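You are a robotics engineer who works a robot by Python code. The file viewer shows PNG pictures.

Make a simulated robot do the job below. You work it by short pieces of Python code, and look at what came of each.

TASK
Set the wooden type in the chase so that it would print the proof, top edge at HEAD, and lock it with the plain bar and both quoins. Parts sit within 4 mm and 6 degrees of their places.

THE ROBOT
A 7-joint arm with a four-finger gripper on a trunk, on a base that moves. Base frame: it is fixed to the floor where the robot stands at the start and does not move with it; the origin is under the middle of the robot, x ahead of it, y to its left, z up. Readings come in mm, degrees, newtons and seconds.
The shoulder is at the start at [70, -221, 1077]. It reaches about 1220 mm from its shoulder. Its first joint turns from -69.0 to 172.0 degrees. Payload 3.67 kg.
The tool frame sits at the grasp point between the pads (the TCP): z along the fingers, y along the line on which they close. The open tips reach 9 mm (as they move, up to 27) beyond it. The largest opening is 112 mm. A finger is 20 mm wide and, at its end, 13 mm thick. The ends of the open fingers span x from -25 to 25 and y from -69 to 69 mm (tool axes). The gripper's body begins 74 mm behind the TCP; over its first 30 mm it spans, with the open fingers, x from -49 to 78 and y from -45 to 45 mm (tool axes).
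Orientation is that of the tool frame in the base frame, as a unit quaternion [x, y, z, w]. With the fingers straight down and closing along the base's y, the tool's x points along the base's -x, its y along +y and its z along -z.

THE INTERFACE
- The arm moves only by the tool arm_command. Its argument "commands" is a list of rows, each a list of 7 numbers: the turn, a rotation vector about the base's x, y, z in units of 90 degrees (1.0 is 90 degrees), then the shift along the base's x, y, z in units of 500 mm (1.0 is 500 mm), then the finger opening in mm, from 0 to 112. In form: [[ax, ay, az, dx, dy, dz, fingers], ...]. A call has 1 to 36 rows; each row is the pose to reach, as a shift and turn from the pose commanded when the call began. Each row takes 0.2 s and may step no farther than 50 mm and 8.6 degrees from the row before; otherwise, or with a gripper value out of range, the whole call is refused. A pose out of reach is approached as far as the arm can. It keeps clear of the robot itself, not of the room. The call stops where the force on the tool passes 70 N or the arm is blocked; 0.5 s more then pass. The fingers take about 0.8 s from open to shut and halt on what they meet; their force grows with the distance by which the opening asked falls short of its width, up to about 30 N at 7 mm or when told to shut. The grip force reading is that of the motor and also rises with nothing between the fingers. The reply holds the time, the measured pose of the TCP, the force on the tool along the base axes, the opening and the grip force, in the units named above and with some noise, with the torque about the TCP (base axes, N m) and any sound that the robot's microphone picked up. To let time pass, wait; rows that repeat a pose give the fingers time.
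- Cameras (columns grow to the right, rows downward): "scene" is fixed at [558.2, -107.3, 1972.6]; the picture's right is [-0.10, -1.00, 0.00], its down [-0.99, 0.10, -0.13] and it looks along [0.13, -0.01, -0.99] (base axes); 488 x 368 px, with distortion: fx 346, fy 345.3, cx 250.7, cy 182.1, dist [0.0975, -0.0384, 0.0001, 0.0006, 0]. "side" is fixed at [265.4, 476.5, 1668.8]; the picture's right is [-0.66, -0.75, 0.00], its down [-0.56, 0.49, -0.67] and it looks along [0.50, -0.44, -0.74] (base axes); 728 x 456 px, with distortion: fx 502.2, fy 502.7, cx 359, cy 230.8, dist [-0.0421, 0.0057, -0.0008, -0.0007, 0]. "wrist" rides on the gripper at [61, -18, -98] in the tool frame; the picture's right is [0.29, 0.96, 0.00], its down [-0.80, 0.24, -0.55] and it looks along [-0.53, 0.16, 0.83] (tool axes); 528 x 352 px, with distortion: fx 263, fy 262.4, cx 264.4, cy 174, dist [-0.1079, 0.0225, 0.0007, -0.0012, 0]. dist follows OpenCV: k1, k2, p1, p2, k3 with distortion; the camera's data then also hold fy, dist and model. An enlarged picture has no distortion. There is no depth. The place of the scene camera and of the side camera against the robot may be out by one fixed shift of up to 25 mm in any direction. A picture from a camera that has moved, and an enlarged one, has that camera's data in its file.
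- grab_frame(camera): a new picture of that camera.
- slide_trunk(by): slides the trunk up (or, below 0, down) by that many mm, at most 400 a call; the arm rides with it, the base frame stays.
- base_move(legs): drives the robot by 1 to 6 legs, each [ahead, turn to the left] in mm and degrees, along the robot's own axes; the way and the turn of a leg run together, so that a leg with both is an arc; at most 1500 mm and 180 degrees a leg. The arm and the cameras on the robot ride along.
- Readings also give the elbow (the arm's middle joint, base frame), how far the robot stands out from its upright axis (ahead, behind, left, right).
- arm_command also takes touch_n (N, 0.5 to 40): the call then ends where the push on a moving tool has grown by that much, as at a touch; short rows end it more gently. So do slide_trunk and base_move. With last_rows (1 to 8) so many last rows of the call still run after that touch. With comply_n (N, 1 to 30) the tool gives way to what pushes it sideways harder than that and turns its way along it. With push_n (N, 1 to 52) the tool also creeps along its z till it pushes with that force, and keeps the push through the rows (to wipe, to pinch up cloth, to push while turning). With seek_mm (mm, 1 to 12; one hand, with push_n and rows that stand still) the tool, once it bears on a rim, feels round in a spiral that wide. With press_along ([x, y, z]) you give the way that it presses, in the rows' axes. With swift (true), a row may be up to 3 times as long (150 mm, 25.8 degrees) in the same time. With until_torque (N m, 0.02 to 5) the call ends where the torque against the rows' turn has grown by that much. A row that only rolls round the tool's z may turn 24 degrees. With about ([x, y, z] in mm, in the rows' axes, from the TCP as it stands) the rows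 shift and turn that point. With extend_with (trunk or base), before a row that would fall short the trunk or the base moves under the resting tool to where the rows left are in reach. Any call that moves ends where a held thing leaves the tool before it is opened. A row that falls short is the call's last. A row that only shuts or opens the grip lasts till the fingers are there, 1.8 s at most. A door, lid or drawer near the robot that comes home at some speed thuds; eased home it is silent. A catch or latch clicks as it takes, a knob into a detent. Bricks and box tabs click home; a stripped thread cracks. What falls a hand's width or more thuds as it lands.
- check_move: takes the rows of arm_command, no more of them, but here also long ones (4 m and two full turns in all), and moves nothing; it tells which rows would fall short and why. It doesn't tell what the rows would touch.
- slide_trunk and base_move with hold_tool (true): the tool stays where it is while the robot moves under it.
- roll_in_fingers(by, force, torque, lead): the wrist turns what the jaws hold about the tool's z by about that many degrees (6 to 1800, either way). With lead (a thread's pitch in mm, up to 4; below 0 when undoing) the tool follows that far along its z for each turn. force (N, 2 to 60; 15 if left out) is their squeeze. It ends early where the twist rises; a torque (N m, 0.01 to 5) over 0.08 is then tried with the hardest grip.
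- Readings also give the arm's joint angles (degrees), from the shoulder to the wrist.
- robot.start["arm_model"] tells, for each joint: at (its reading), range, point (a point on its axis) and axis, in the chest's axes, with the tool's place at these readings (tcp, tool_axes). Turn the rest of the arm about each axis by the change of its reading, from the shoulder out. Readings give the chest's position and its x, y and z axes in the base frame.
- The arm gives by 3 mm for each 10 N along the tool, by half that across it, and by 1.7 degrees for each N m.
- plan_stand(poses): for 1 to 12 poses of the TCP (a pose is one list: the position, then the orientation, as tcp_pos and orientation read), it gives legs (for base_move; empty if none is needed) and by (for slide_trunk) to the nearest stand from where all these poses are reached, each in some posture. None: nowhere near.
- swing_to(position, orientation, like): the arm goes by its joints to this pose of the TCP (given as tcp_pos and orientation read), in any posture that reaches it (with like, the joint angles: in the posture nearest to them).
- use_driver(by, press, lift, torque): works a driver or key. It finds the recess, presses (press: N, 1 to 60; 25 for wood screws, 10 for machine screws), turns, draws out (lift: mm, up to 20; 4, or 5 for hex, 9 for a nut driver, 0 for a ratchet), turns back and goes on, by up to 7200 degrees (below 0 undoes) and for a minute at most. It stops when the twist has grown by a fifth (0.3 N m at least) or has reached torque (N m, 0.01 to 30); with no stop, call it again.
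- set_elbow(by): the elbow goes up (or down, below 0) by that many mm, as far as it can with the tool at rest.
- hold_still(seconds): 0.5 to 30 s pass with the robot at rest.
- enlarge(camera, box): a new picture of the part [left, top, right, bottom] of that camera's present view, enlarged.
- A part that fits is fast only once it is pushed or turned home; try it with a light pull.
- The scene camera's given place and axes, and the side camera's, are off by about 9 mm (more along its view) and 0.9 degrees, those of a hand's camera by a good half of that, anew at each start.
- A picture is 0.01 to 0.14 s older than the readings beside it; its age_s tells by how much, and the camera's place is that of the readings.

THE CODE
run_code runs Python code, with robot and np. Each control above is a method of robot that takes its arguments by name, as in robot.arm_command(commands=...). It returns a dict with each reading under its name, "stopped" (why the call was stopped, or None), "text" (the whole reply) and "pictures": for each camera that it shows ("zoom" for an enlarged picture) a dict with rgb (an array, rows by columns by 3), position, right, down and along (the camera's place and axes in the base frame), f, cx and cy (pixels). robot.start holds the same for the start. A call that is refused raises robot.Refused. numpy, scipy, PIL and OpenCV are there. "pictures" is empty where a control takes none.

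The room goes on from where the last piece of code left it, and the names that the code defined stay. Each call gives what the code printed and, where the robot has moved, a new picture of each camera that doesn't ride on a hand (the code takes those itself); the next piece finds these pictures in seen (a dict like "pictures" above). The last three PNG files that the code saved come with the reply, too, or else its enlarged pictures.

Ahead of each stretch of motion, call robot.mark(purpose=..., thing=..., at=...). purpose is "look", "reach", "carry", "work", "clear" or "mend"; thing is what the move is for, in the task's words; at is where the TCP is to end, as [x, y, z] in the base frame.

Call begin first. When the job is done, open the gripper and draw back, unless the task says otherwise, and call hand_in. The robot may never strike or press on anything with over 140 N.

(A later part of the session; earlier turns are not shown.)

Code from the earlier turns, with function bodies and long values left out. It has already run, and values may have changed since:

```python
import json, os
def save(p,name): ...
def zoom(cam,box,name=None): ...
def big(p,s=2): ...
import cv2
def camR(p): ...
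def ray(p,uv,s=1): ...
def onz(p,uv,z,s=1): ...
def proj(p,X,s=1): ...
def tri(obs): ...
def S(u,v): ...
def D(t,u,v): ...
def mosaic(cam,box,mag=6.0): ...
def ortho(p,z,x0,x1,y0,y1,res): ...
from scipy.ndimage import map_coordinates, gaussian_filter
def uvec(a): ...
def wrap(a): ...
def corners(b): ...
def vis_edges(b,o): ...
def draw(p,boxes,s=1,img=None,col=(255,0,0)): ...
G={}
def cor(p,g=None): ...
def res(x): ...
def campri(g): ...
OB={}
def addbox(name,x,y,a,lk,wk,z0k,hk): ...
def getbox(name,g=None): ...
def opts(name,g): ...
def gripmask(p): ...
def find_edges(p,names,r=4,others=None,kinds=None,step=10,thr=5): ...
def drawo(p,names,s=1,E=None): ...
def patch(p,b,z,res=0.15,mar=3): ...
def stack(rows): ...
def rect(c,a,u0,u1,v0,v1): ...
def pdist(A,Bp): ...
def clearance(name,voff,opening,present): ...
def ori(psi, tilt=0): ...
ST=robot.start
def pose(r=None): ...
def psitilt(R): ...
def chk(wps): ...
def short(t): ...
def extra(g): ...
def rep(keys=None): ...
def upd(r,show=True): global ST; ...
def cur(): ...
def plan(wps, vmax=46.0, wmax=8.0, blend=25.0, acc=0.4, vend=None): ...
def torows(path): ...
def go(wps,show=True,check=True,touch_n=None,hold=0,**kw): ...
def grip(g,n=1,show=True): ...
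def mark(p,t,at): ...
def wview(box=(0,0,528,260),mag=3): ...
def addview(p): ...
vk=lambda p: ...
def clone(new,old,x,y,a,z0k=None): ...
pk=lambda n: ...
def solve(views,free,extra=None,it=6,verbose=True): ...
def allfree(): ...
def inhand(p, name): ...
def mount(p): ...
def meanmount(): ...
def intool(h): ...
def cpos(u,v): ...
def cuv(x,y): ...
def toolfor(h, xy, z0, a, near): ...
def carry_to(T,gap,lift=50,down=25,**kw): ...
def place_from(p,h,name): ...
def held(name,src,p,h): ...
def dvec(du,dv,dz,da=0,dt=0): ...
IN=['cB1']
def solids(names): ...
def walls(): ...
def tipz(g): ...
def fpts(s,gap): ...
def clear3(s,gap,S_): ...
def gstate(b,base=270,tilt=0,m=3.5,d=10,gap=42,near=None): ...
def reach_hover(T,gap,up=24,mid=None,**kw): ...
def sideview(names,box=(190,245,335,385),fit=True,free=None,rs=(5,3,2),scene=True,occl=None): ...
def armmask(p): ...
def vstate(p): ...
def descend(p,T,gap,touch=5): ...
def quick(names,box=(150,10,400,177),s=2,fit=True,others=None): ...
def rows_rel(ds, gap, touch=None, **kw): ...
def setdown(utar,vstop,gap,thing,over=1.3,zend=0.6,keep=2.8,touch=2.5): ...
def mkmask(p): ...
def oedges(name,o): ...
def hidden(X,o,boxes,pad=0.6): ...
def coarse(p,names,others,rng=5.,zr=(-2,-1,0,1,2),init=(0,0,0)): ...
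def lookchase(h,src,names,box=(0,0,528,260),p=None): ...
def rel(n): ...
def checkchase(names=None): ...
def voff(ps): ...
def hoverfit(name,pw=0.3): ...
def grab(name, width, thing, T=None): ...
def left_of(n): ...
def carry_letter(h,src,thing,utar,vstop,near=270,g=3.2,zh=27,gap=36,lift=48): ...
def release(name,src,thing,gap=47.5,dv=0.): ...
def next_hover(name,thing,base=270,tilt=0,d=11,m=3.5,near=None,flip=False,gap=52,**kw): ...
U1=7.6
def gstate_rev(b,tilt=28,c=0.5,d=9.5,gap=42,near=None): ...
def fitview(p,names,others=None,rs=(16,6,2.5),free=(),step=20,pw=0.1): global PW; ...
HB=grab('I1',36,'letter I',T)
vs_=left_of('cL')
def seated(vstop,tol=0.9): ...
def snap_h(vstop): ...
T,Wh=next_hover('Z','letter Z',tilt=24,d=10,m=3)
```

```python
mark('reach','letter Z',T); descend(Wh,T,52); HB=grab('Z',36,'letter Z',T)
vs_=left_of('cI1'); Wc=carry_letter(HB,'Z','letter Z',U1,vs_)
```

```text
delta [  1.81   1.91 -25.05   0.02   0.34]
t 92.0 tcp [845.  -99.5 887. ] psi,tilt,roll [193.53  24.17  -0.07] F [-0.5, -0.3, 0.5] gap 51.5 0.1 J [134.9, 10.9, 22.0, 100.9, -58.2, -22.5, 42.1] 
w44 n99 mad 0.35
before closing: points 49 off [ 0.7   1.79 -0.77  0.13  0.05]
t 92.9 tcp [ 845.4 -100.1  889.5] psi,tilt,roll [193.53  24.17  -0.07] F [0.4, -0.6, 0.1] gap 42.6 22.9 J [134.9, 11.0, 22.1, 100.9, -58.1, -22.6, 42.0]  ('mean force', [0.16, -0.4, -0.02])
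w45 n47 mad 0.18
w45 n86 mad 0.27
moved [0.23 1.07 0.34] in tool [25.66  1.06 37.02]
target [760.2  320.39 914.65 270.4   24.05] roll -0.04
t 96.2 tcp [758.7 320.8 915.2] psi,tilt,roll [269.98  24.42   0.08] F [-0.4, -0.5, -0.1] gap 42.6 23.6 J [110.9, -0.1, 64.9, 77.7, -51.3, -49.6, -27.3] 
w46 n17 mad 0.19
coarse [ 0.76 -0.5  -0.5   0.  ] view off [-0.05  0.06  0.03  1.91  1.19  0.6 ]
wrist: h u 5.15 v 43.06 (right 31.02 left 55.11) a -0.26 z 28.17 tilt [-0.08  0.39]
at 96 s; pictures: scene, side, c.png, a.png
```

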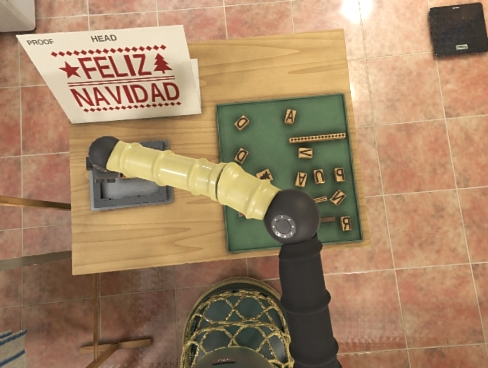

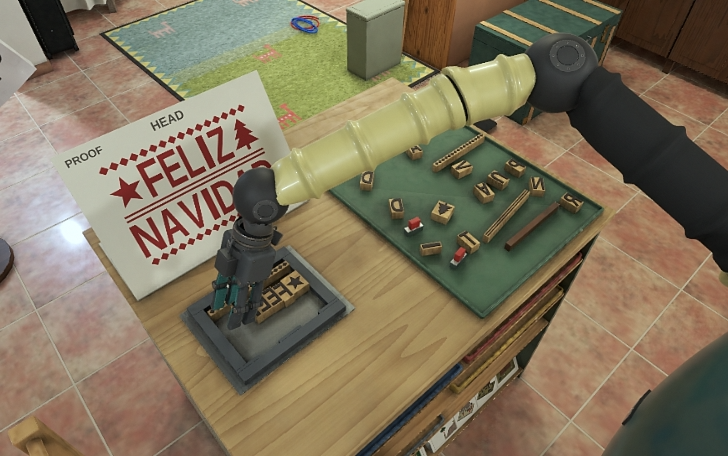

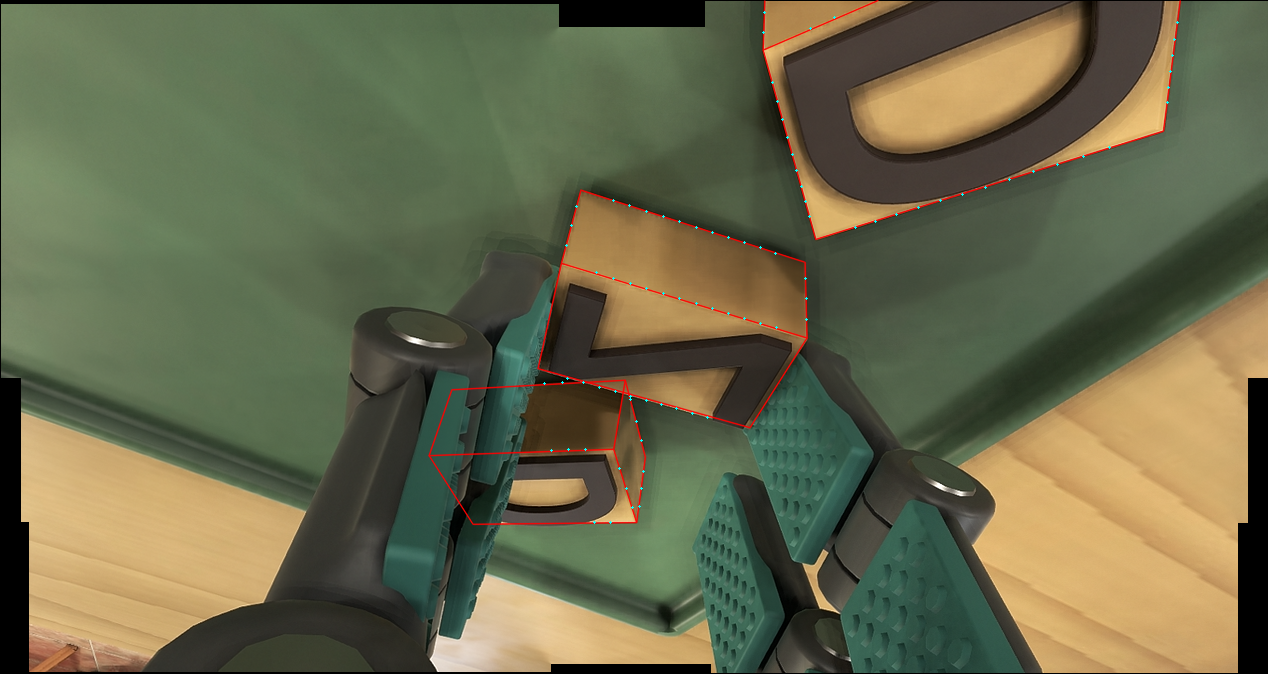

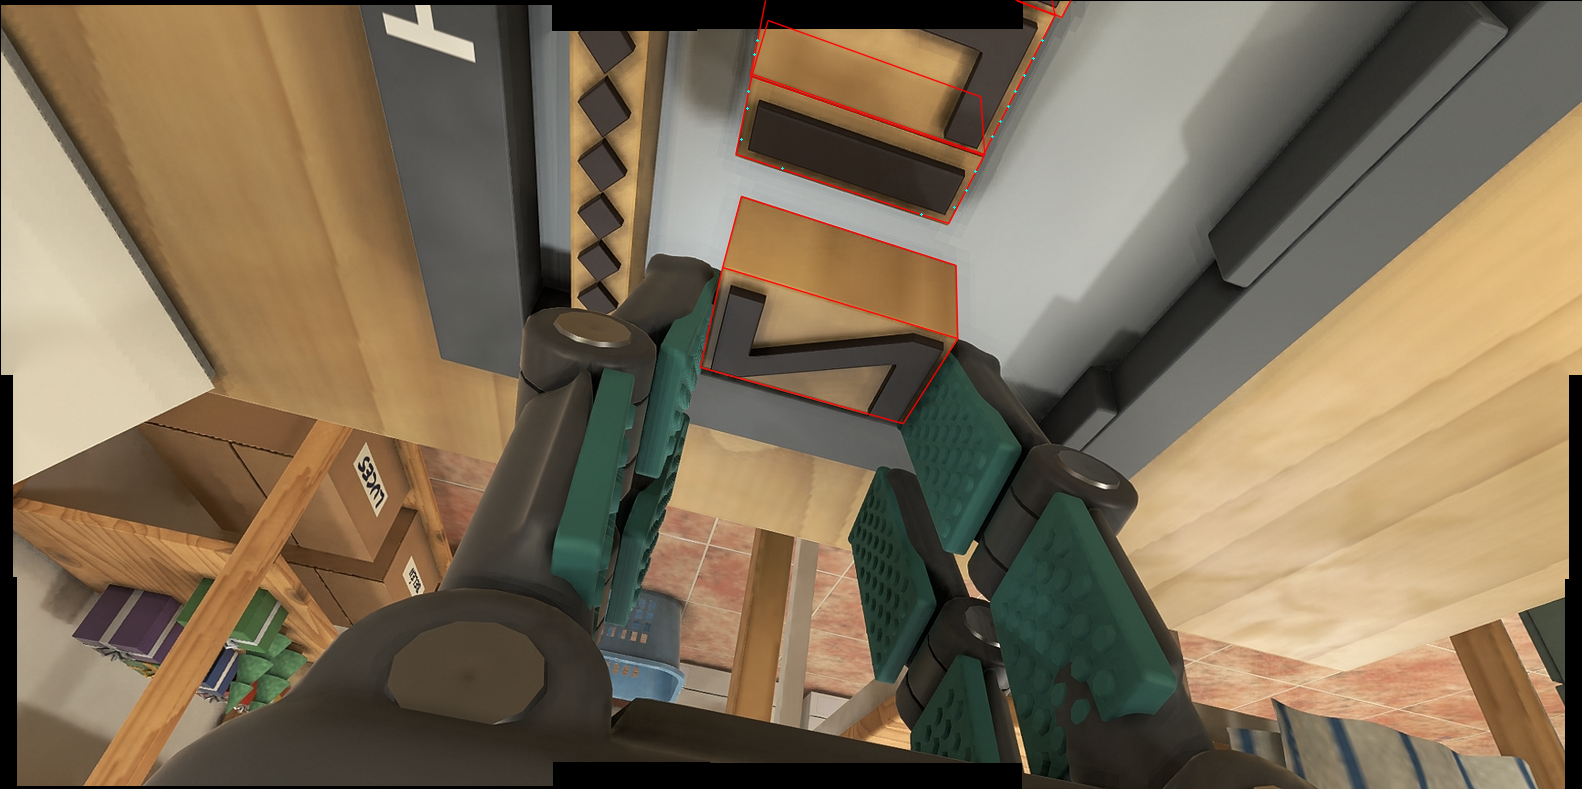

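```python
def clipseg(q,A,Bp,Ww,Hh,mar=8):
    ts=np.linspace(0,1,201); X=A+ts[:,None]*(Bp-A); ok=(X-q['position'])@q['along']>35
    c=np.full((201,2),-1e5); 
    if ok.any(): c[ok]=proj(q,X[ok])
    ok&=(c[:,0]>mar)&(c[:,0]<Ww-mar)&(c[:,1]>mar)&(c[:,1]<Hh-mar)
    if ok.sum()<3: return None
    return ts[ok],c[ok]
def find_edges(p,names,r=4,others=None,kinds=None,step=10,thr=5):
    q=cor(p); o=q['position']; out=[]
    if 'sm' not in p: p['sm']=gaussian_filter(p['rgb'].astype(np.float32),(0.7,0.7,0))
    im=p['sm']; Hh,Ww=im.shape[:2]; ss=np.arange(-r-1,r+1.01,0.25); mask=p.get('mask')
    allb={n:getbox(n) for n in (names if others is None else others) if OB[n]['kind']=='box'}
    for n,b in list(allb.items()):
        if 'Q' in n: allb[n+'tab']=dict(b,w=25,l=11,z0=b['z1'],z1=b['z1']+20)
    for name in names:
        P=opts(name,G); isbox=OB[name]['kind']=='box'; wood=isbox and 'Q' not in name and 'bar' not in name
        near=[b for n,b in allb.items() if n!=name and np.hypot(b['x']-P[:,0].mean(),b['y']-P[:,1].mean())<220]
        for i,j,t,fv in oedges(name,o):
            if (kinds and t not in kinds) or t=='vert' or (t=='vsil' and fv<0.15): continue
            cl=clipseg(q,P[i],P[j],Ww,Hh,r+6)
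            if cl is None: continue
            ts,c=cl; keep=(ts>0.06)&(ts<0.94) if np.linalg.norm(P[j]-P[i])>20 else (ts>0.2)&(ts<0.8)
            if keep.sum()<3: continue
            ts,c=ts[keep],c[keep]; sl=np.linalg.norm(c-c[0],axis=1); L=sl[-1]
            if L<7: continue
            d=(c[-1]-c[0])/L; nn=np.array([-d[1],d[0]]); st=step if np.linalg.norm(P[j]-P[i])>20 else step/3
            m=int(min(max(L//st,1),14 if isbox else 20)); tt=np.interp((np.arange(m)+.5)/m*L,sl,ts); X=P[i]+tt[:,None]*(P[j]-P[i]); c=proj(q,X); Xm=X[len(X)//2]
            if isbox:
                ctr=P[:4].mean(0) if t in('top','sil') else P.mean(0); cc=proj(q,[Xm,Xm+0.02*(ctr-Xm)])
                if nn@(cc[1]-cc[0])>0: nn=-nn
                if t in('top','bot'):
                    cc=proj(q,[[*Xm[:2],P[0,2]],[*Xm[:2],P[4,2]]])
                    if abs(nn@(cc[1]-cc[0]))<5: continue
            ok=~hidden(X,o,near)
            if mask is not None:
                ci=np.clip(c.round().astype(int),0,[Ww-1,Hh-1]); ok&=~mask[ci[:,1],ci[:,0]]
            c=c[ok]
            if not len(c): continue
            g=c[:,None,None,:]+ss[None,:,None,None]*nn+np.arange(-3,3.1,1.5)[None,None,:,None]*d
            pr=np.stack([map_coordinates(im[...,ch],[g[...,1],g[...,0]],order=1).mean(2) for ch in range(3)],-1)
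            gr=(pr[:,4:]-pr[:,:-4]); s2=ss[2:-2]
            if not wood: sc=np.linalg.norm(gr,axis=2)/1.7
            elif t=='top': sc=-gr[...,0]
            else: sc=np.maximum(-gr[...,0],-(gr[...,0]-gr[...,2]))
            for cc_,s_ in zip(c,sc):
                k=np.argmax(s_)
                if 1<k<len(s_)-2 and s_[k]>(thr if wood else thr*0.5):
                    den=s_[k-2]-2*s_[k]+s_[k+2]; off=0.25*(s_[k-2]-s_[k+2])/den if den<0 else 0
                    out.append((name,i,j,*(cc_+(s2[k]+off)*nn),t))
    return out
def drawo(p,names,s=1,E=None):
    q=cor(p); im=np.ascontiguousarray(big(p,s)); Hh,Ww=p['rgb'].shape[:2]
    for n in names:
        P=opts(n,G)
        for i,j,t,_ in oedges(n,q['position']):
            cl=clipseg(q,P[i],P[j],Ww,Hh,0)
            if cl is None: continue
            a,b=((cl[1][[0,-1]]+.5)*s-.5); cv2.line(im,tuple((a*16).round().astype(int).tolist()),tuple((b*16).round().astype(int).tolist()),(255,0,0),1,cv2.LINE_AA,4)
    for e in (E or []): cv2.circle(im,(int(round((e[3]+.5)*s-.5)),int(round((e[4]+.5)*s-.5))),1,(0,255,255),-1)
    return im
Wc=lookchase(HB,'Z',['C']+IN,p=Wc)
```

```text
w46 n139 mad 0.34
coarse [ 0.76 -0.5  -0.5   0.  ] view off [ 0.08  0.18 -0.05  1.63  1.43  0.14]
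wrist: h u 4.98 v 43.02 (right 30.98 left 55.07) a -0.17 z 27.48 tilt [0.04 0.26]
at 96 s; pictures: a.png
```

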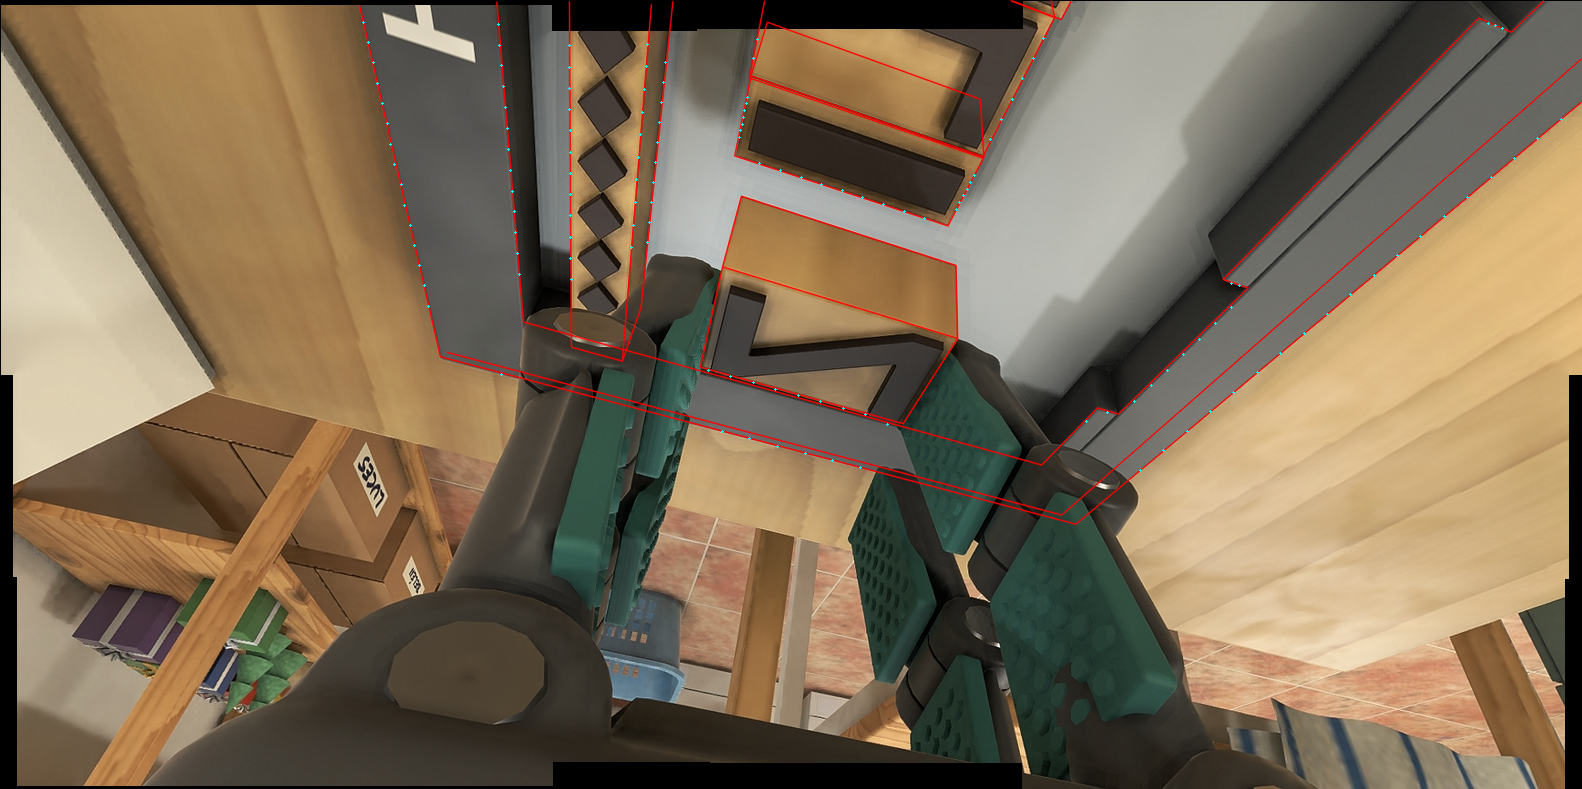

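```python
setdown(U1,vs_,36,'letter Z',zend=-0.8,touch=4,over=1.1,keep=2.5)
Wc=lookchase(HB,'Z',['C']+IN)
```

```text
du 2.6 gap 2.7 z 27.5 da 0.2
t 98.3 tcp [762.5 320.1 887.5] psi,tilt,roll [270.17  24.34  -0.03] F [-0.2, 0.7, 3.2] gap 42.6 23.1 J [109.1, -0.4, 64.0, 77.3, -52.5, -48.3, -27.5] STOP: stopped in row 8: the force on the tool changed by as much as was asked; the commanded pose now lies on the row's line, as far along as the tool got
w47 n141 mad 0.40
coarse [ 0.83  0.   -1.    0.  ] view off [0.15 0.21 0.03 1.64 0.67 0.28]
wrist: h u 9.09 v 42.05 (right 30.00 left 54.10) a -0.26 z -0.82 tilt [0.13 0.06]
at 98 s; pictures: scene, side, a.png
```

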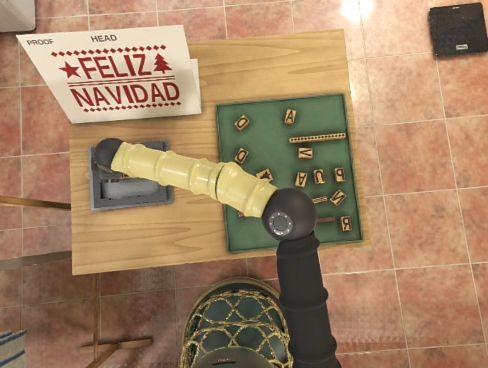

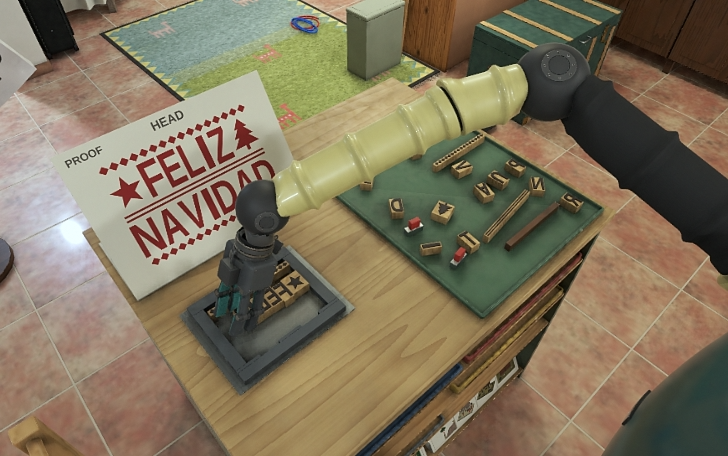

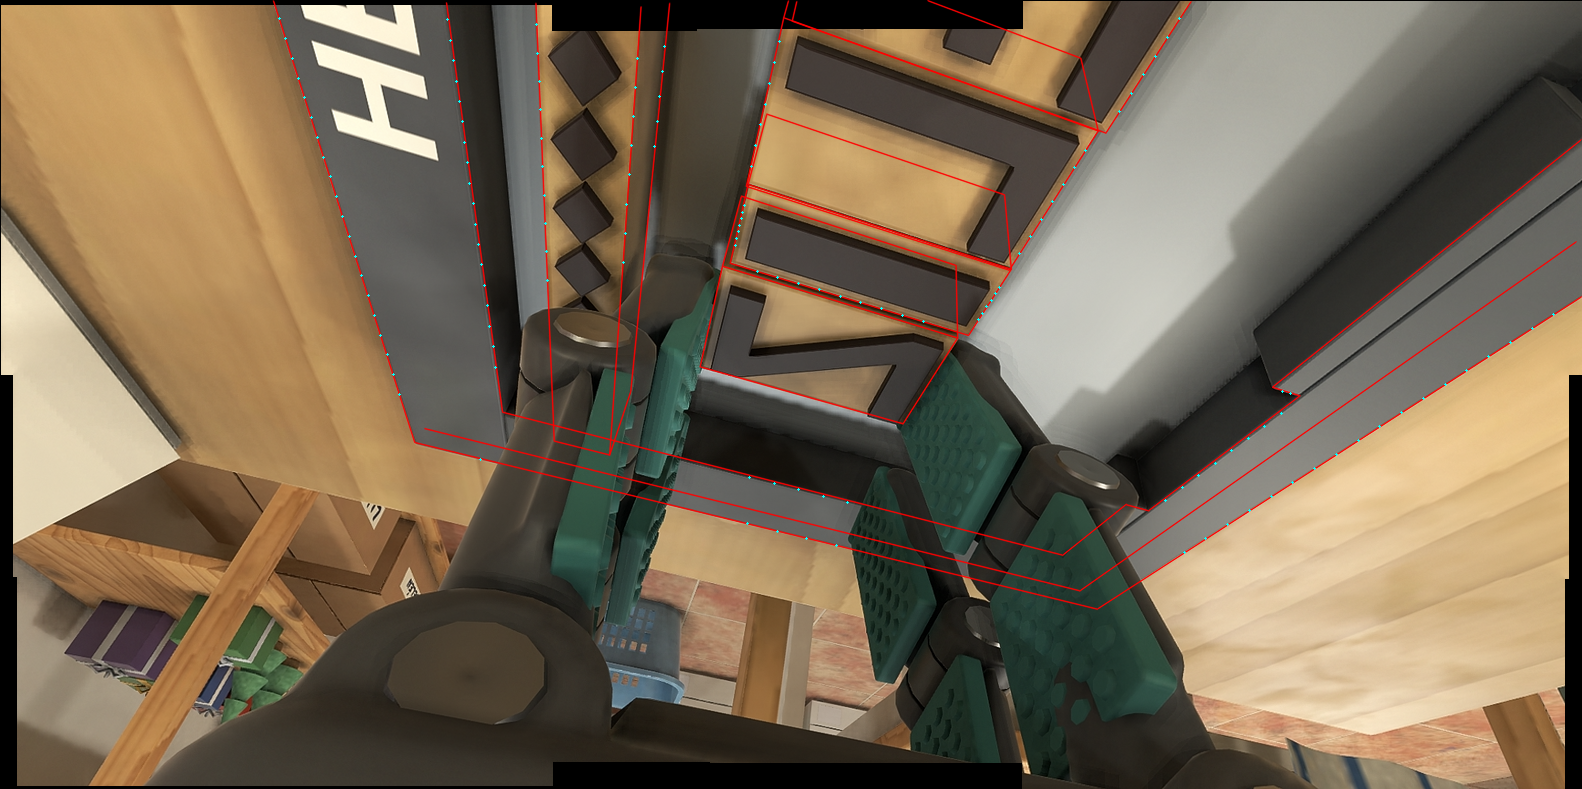

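```python
mark('carry','letter Z',cur()+dvec(0,-2.8,0.6))
rows_rel([(0,-1.0,0.6),(0,-2.0,0.6),(0,-2.8,0.6)],36,touch=5)
Wc=lookchase(HB,'Z',['C']+IN)
```

```text
t 99.1 tcp [761.4 318.6 888.1] psi,tilt,roll [270.68  24.26  -0.06] F [-0.4, 2.0, 2.9] gap 42.6 23.4 J [109.1, -0.2, 64.1, 77.5, -52.5, -48.4, -28.0] 
w48 n128 mad 0.33
coarse [ 0.81  0.   -0.5   0.  ] view off [ 0.01  0.15 -0.01  1.98  0.93  0.01]
wrist: h u 8.72 v 39.39 (right 27.34 left 51.43) a 0.22 z -0.73 tilt [0.16 0.23]
at 99 s; pictures: scene, side, a.png
```

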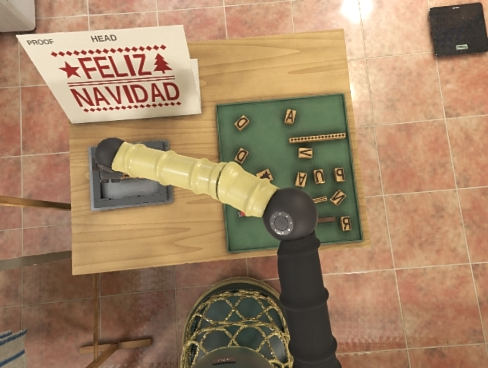

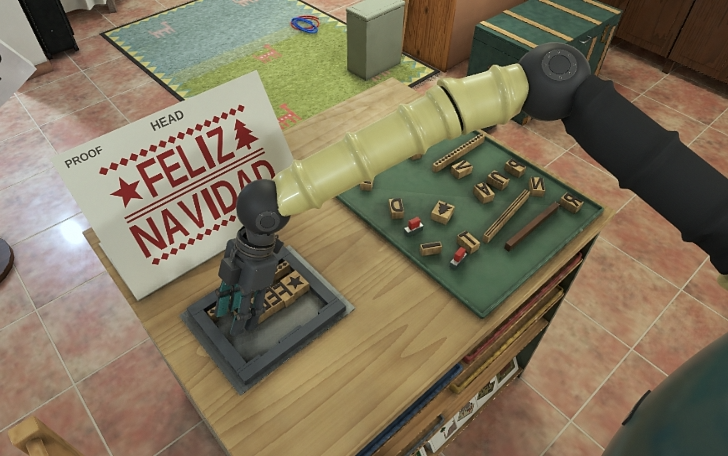

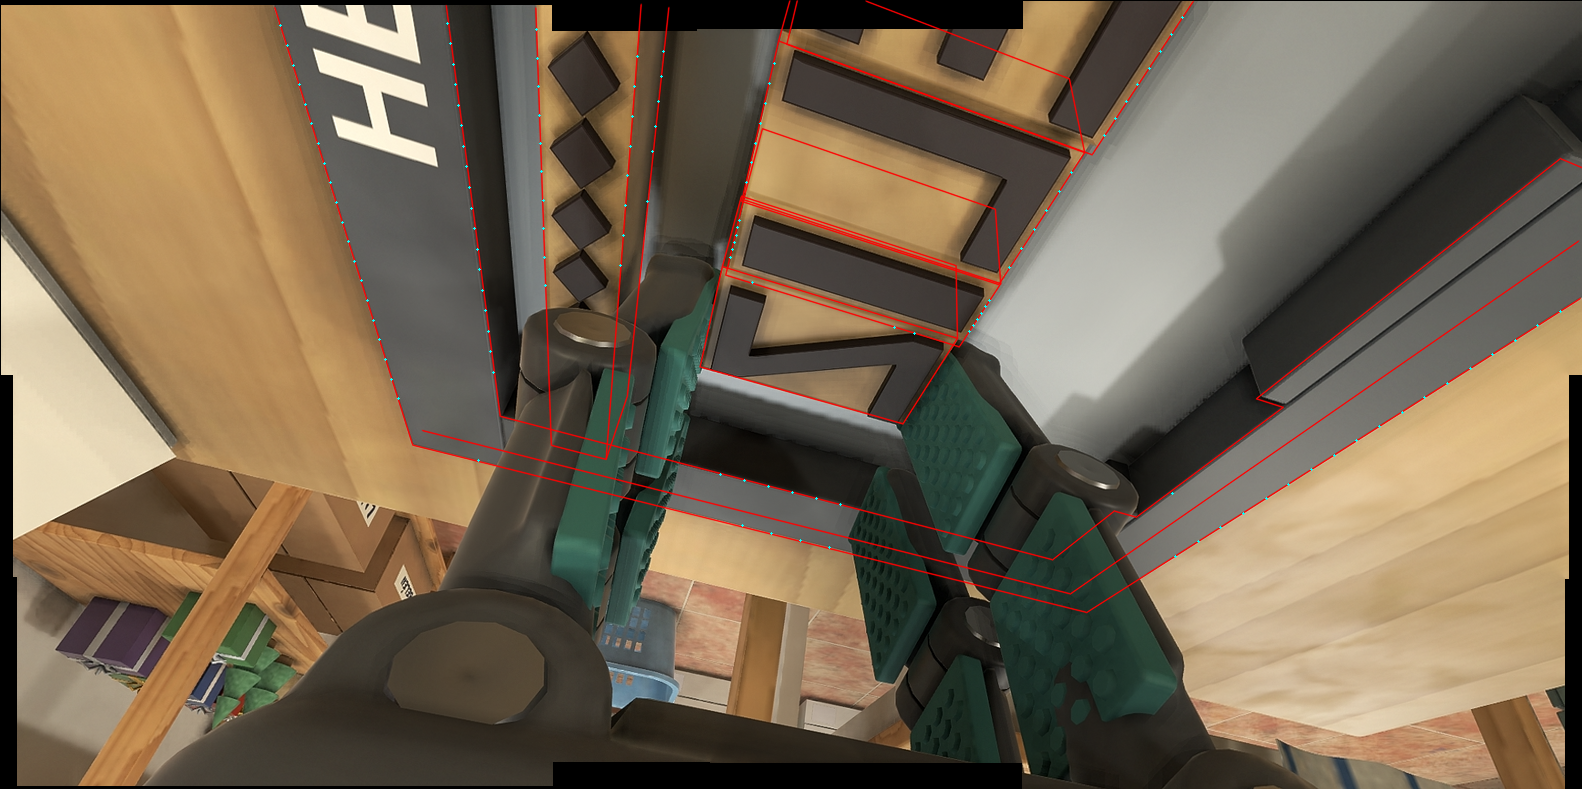

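```python
snap_h(vs_); release('cZ','Z','letter Z')
T,Wh=next_hover('tree','tree',base=90,tilt=24,d=10,m=4,near=200); vs=checkchase()
print('slot',G['Cw']/2-left_of('cZ'),'tree',G['w','tree'])
```

```text
t 99.7 tcp [762.2 318.1 886. ] psi,tilt,roll [270.59  24.08  -0.04] F [-0.1, -0.5, -1.0] gap 47.2 0.0 J [109.2, -0.3, 63.9, 77.4, -52.5, -48.6, -28.0]  ('mean force', [0.02, 0.61, 0.99])
grasp [ 702.86 -162.66  889.03  199.61  -24.  ] [('Q1', 21.6), ('Q1tab', 24.5)]
t 102.9 tcp [ 703.1 -161.9  911. ] psi,tilt,roll [199.67 -24.11   0.08] F [-0.1, -0.2, 0.6] gap 51.3 0.0 J [130.7, 19.4, 31.7, 96.2, -37.4, -76.2, 17.6] 
w49 n208 mad 0.21
coarse [ 0.89  1.5   0.   -1.  ] view off [ 0.1   0.02 -0.    2.08  0.13 -0.61] points on tree 21
si50 n197 mad 0.23; sc51 n145 mad 0.17
cB1 u 54.36 v -0.89 (right -90.77 left 88.99) a -0.96 z 0.00
cstar u 5.76 v -72.29 (right -90.83 left -53.75) a -0.03 z 0.00
cF u 2.97 v -42.39 (right -53.89 left -30.88) a -0.12 z 0.00
cE u 7.17 v -19.43 (right -31.10 left -7.77) a 0.22 z 0.00
cL u 8.13 v 3.36 (right -7.78 left 14.49) a 0.28 z 0.00
cI1 u 7.91 v 20.48 (right 13.41 left 27.54) a -0.10 z 0.00
cZ u 8.87 v 39.94 (right 27.89 left 51.98) a 0.08 z 0.00
slot 39.01420333166399 tree 37.00454703204528
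at 103 s; pictures: scene, side, a.png, b.png
```

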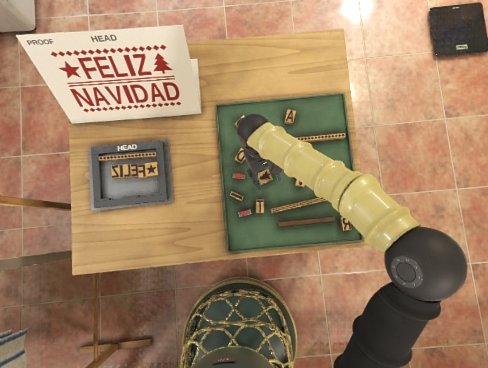

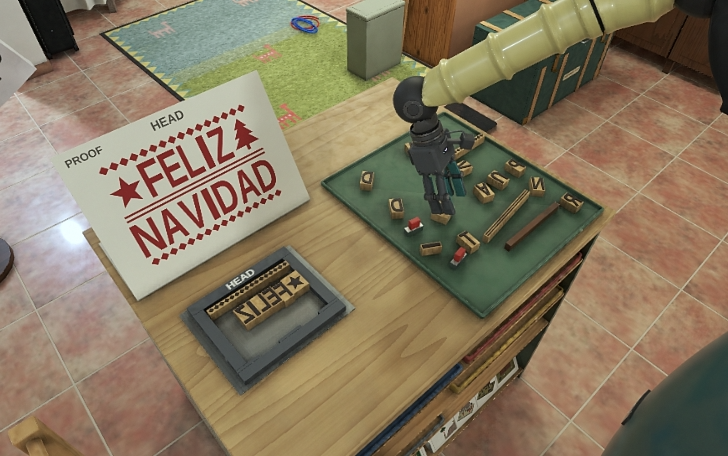

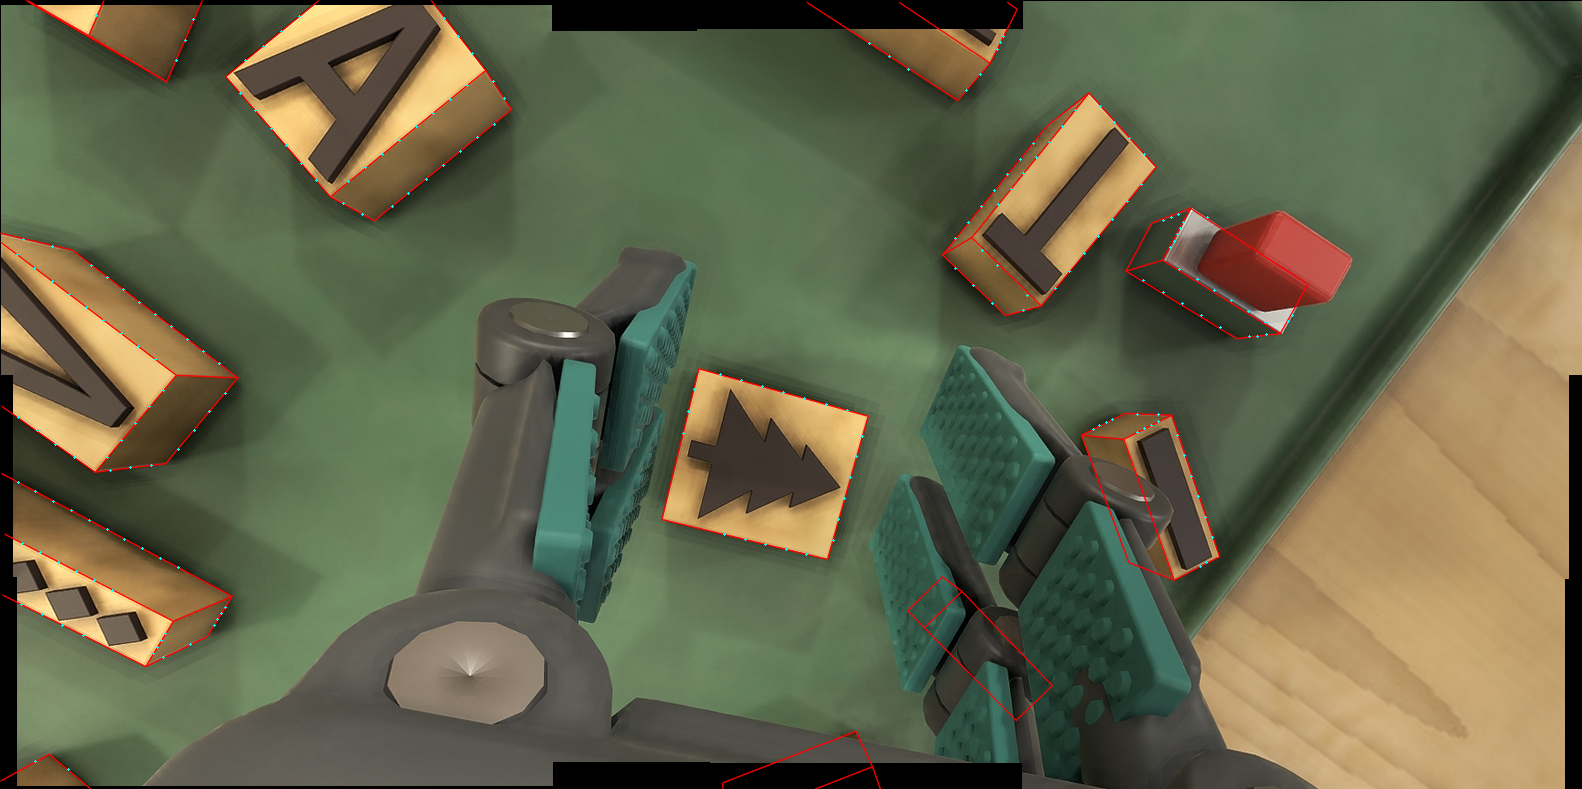

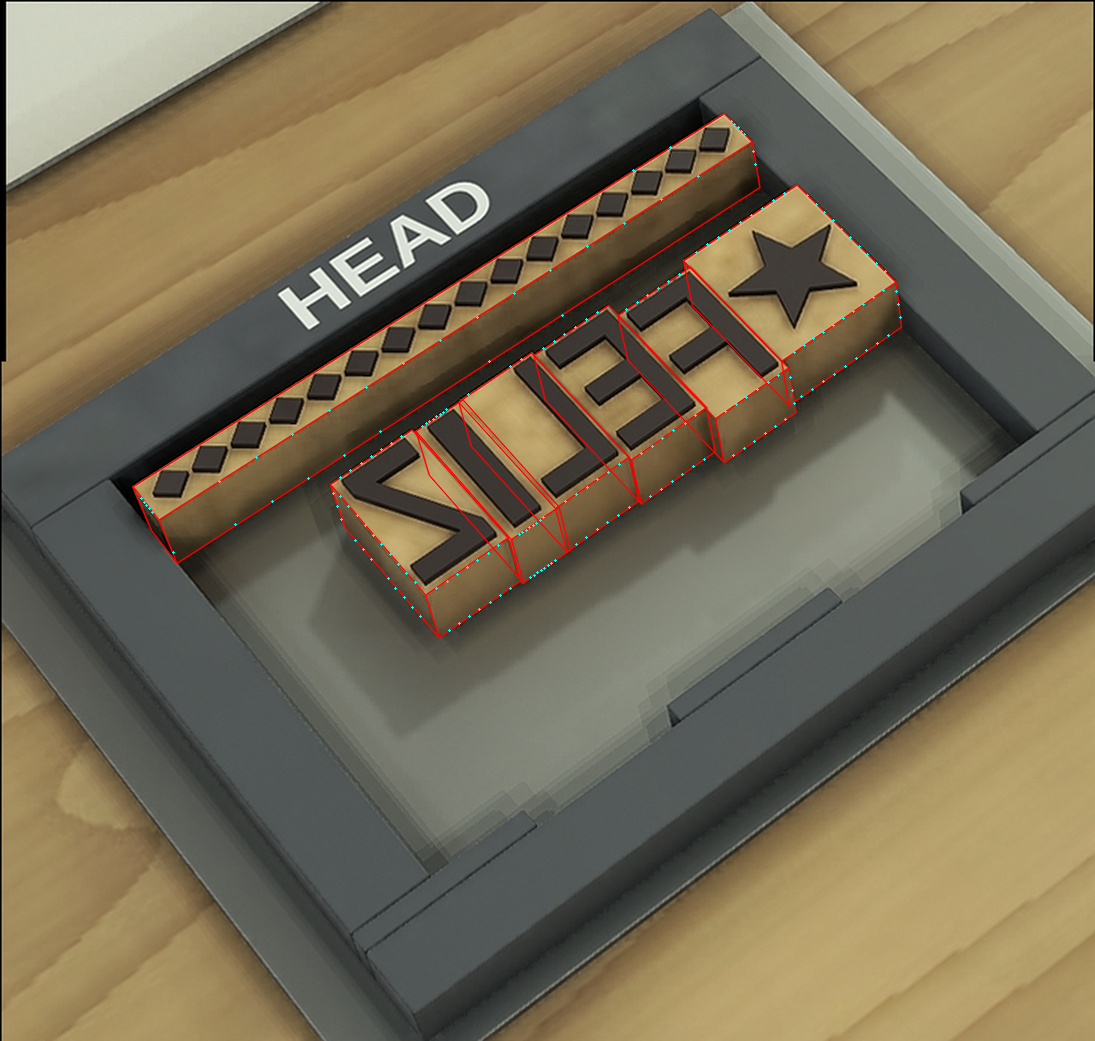

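```python
def chain(names,v0):
    # inner sorts hide each other's sides: space them between the measured ends
    W=[getbox(n)['w'] for n in names]; v1=left_of(names[-1]); s=(v1-v0)/sum(W); v=v0
    for n,w in zip(names[:-1],W):
        b=getbox(n); u,_=cuv(b['x'],b['y']); G[n,'x'],G[n,'y']=cpos(u,v+w*s/2); v+=w*s
chain(['cstar','cF','cE','cL','cI1','cZ'],-90.85)
mark('reach','tree',T); descend(Wh,T,52); HB=grab('tree',36,'tree',T)
vs_=left_of('cZ'); CHOFF=voff(90)[:3]
Wc=carry_letter(HB,'tree','tree',U1,vs_,near=90,g=1.8)
```

```text
delta [  0.51  -0.16 -23.24   0.03   0.16]
t 104.4 tcp [ 703.3 -163.3  889.9] psi,tilt,roll [199.67 -24.11   0.08] F [-0.2, 0.0, 0.2] gap 51.7 0.0 J [129.0, 19.2, 31.5, 96.1, -38.3, -74.7, 17.9] 
w52 n159 mad 0.29
before closing: points 26 off [ 0.44  0.2   0.81 -0.01 -0.07]
t 105.3 tcp [ 701.7 -163.   890.2] psi,tilt,roll [199.54 -23.78  -0.  ] F [0.1, -0.2, 0.4] gap 42.5 24.0 J [129.2, 19.3, 31.4, 96.6, -38.6, -74.2, 18.1]  ('mean force', [-0.15, 0.25, 0.03])
w53 n100 mad 0.43
w53 n157 mad 0.43
moved [-0.81 -0.42 -0.09] in tool [-20.     1.2   41.35]
target [761.71 341.52 916.29  90.72 -23.54] roll -0.21
t 109.2 tcp [763.4 340.8 916.5] psi,tilt,roll [ 90.85 -23.59   0.09] F [0.0, 0.3, 0.1] gap 42.5 23.0 J [128.6, -17.6, 34.9, 74.4, 4.1, -41.0, 119.6] 
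w54 n99 mad 0.43
coarse [ 0.68 -0.5  -1.5   0.  ] view off [-0.09  0.05  0.06 -1.85  0.92  0.55]
wrist: h u 10.02 v 69.69 (right 51.18 left 88.19) a -0.04 z 27.18 tilt [0.33 0.07]
at 109 s; pictures: scene, side, c.png, a.png
```

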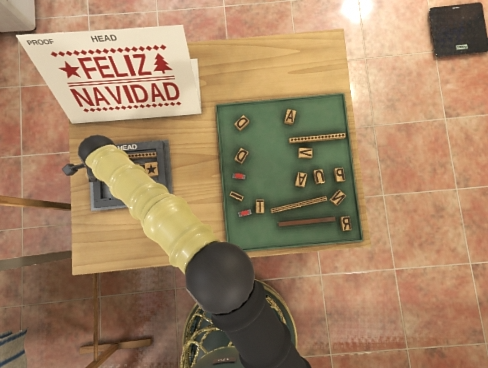

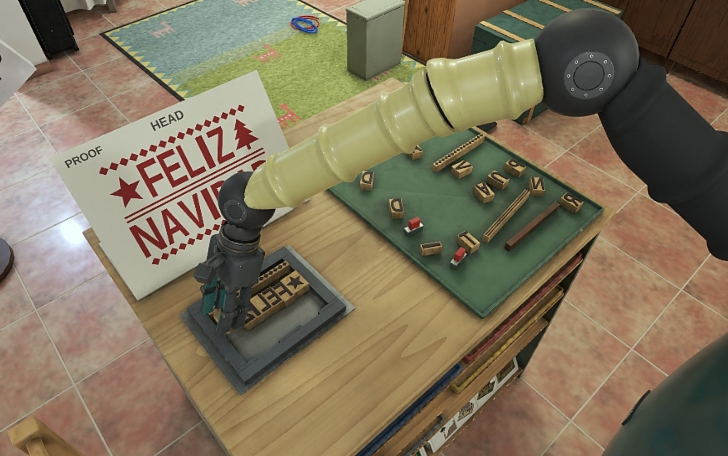

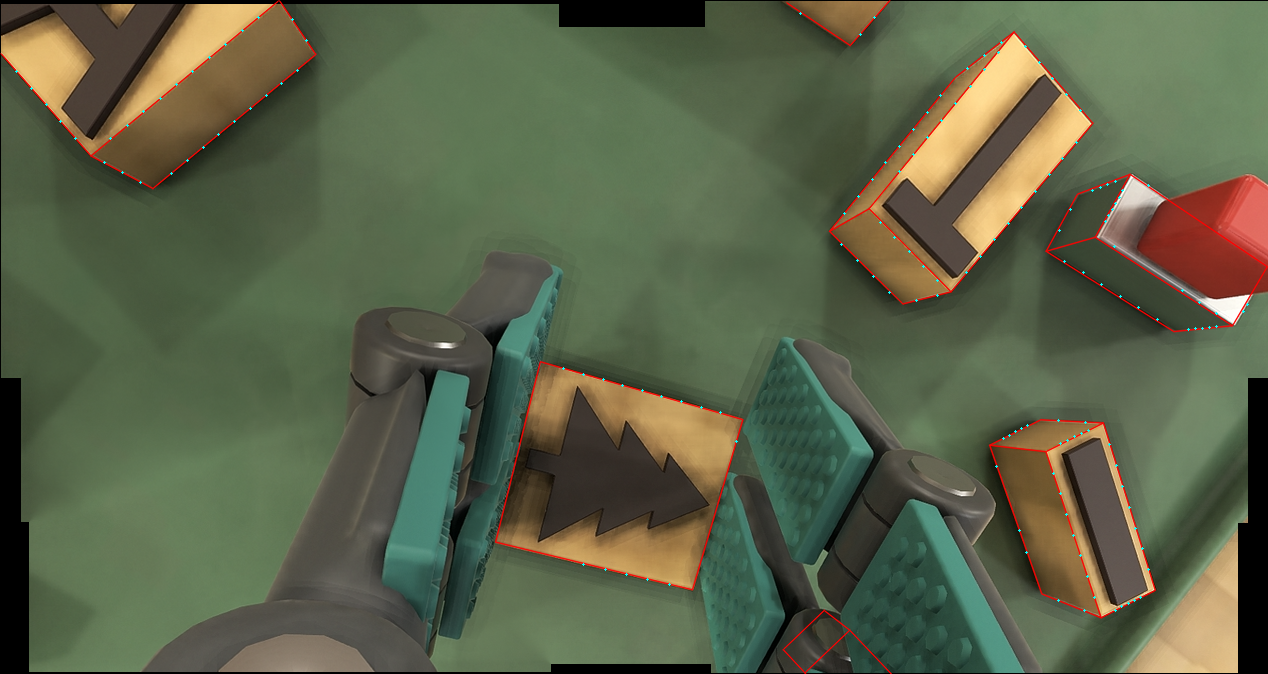

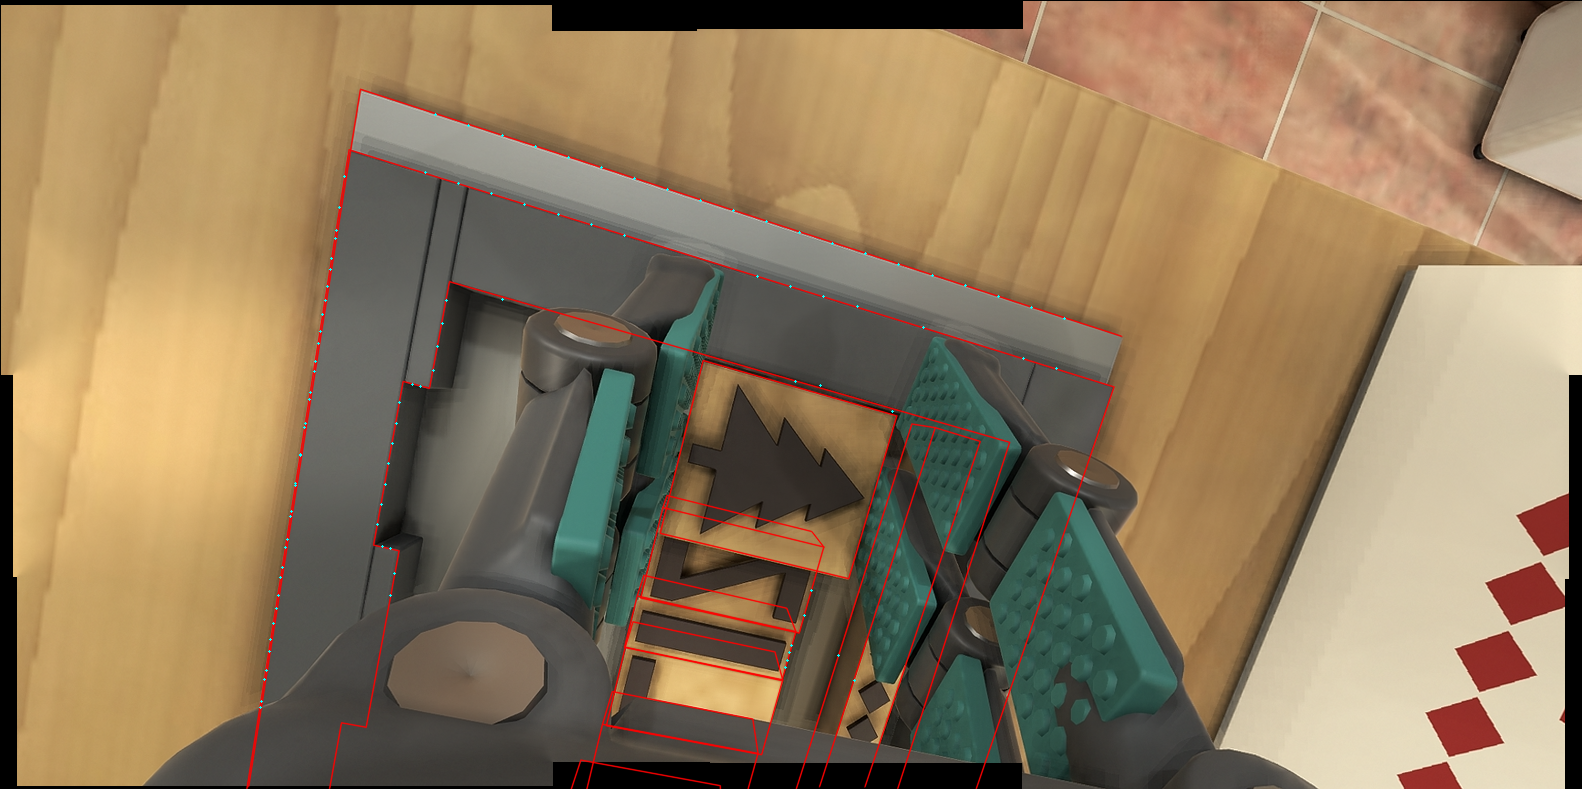

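```python
def slot_in(utar,vstop,gap,thing,g1=2.0,g2=0.35,zend=-0.8,touch=7):
    b=getbox('h'); u,v=cuv(b['x'],b['y']); g=v-b['w']/2-vstop; z=b['z0']-G['zin']; da=-((b['a']-G['C','a']+90)%180-90); du=utar-u
    seq=[(g1,min(z-2,25)),(g1,21.5),(g1-0.2,18.3),(g2,17.0),(g2,13),(g2,8.5),(g2,4),(g2,1.2),(g2,zend)]
    ds=[(du,gg-g,zz-z,da) for gg,zz in seq]; mark('carry',thing,cur()+dvec(*ds[-1])); print('du %.1f gap %.1f z %.1f da %.1f'%(du,g,z,da))
    return rows_rel(ds,gap,touch)
slot_in(8.5,vs_,36,'tree')
Wc=lookchase(HB,'tree',['C']+IN)
```

```text
du -1.5 gap -0.8 z 27.2 da 0.0
t 111.3 tcp [760.7 342.4 889.4] psi,tilt,roll [ 90.85 -23.59   0.09] F [-0.6, 0.4, 1.5] gap 42.5 23.4 J [126.5, -17.7, 35.0, 74.8, 2.7, -38.9, 119.9] 
w55 n89 mad 0.31
coarse [ 0.72 -1.   -2.5   0.  ] view off [-0.07 -0.1  -0.09 -2.38  0.12  0.21]
wrist: h u 7.99 v 71.42 (right 52.92 left 89.93) a -0.01 z -1.22 tilt [0.26 0.15]
at 111 s; pictures: scene, side, a.png
```

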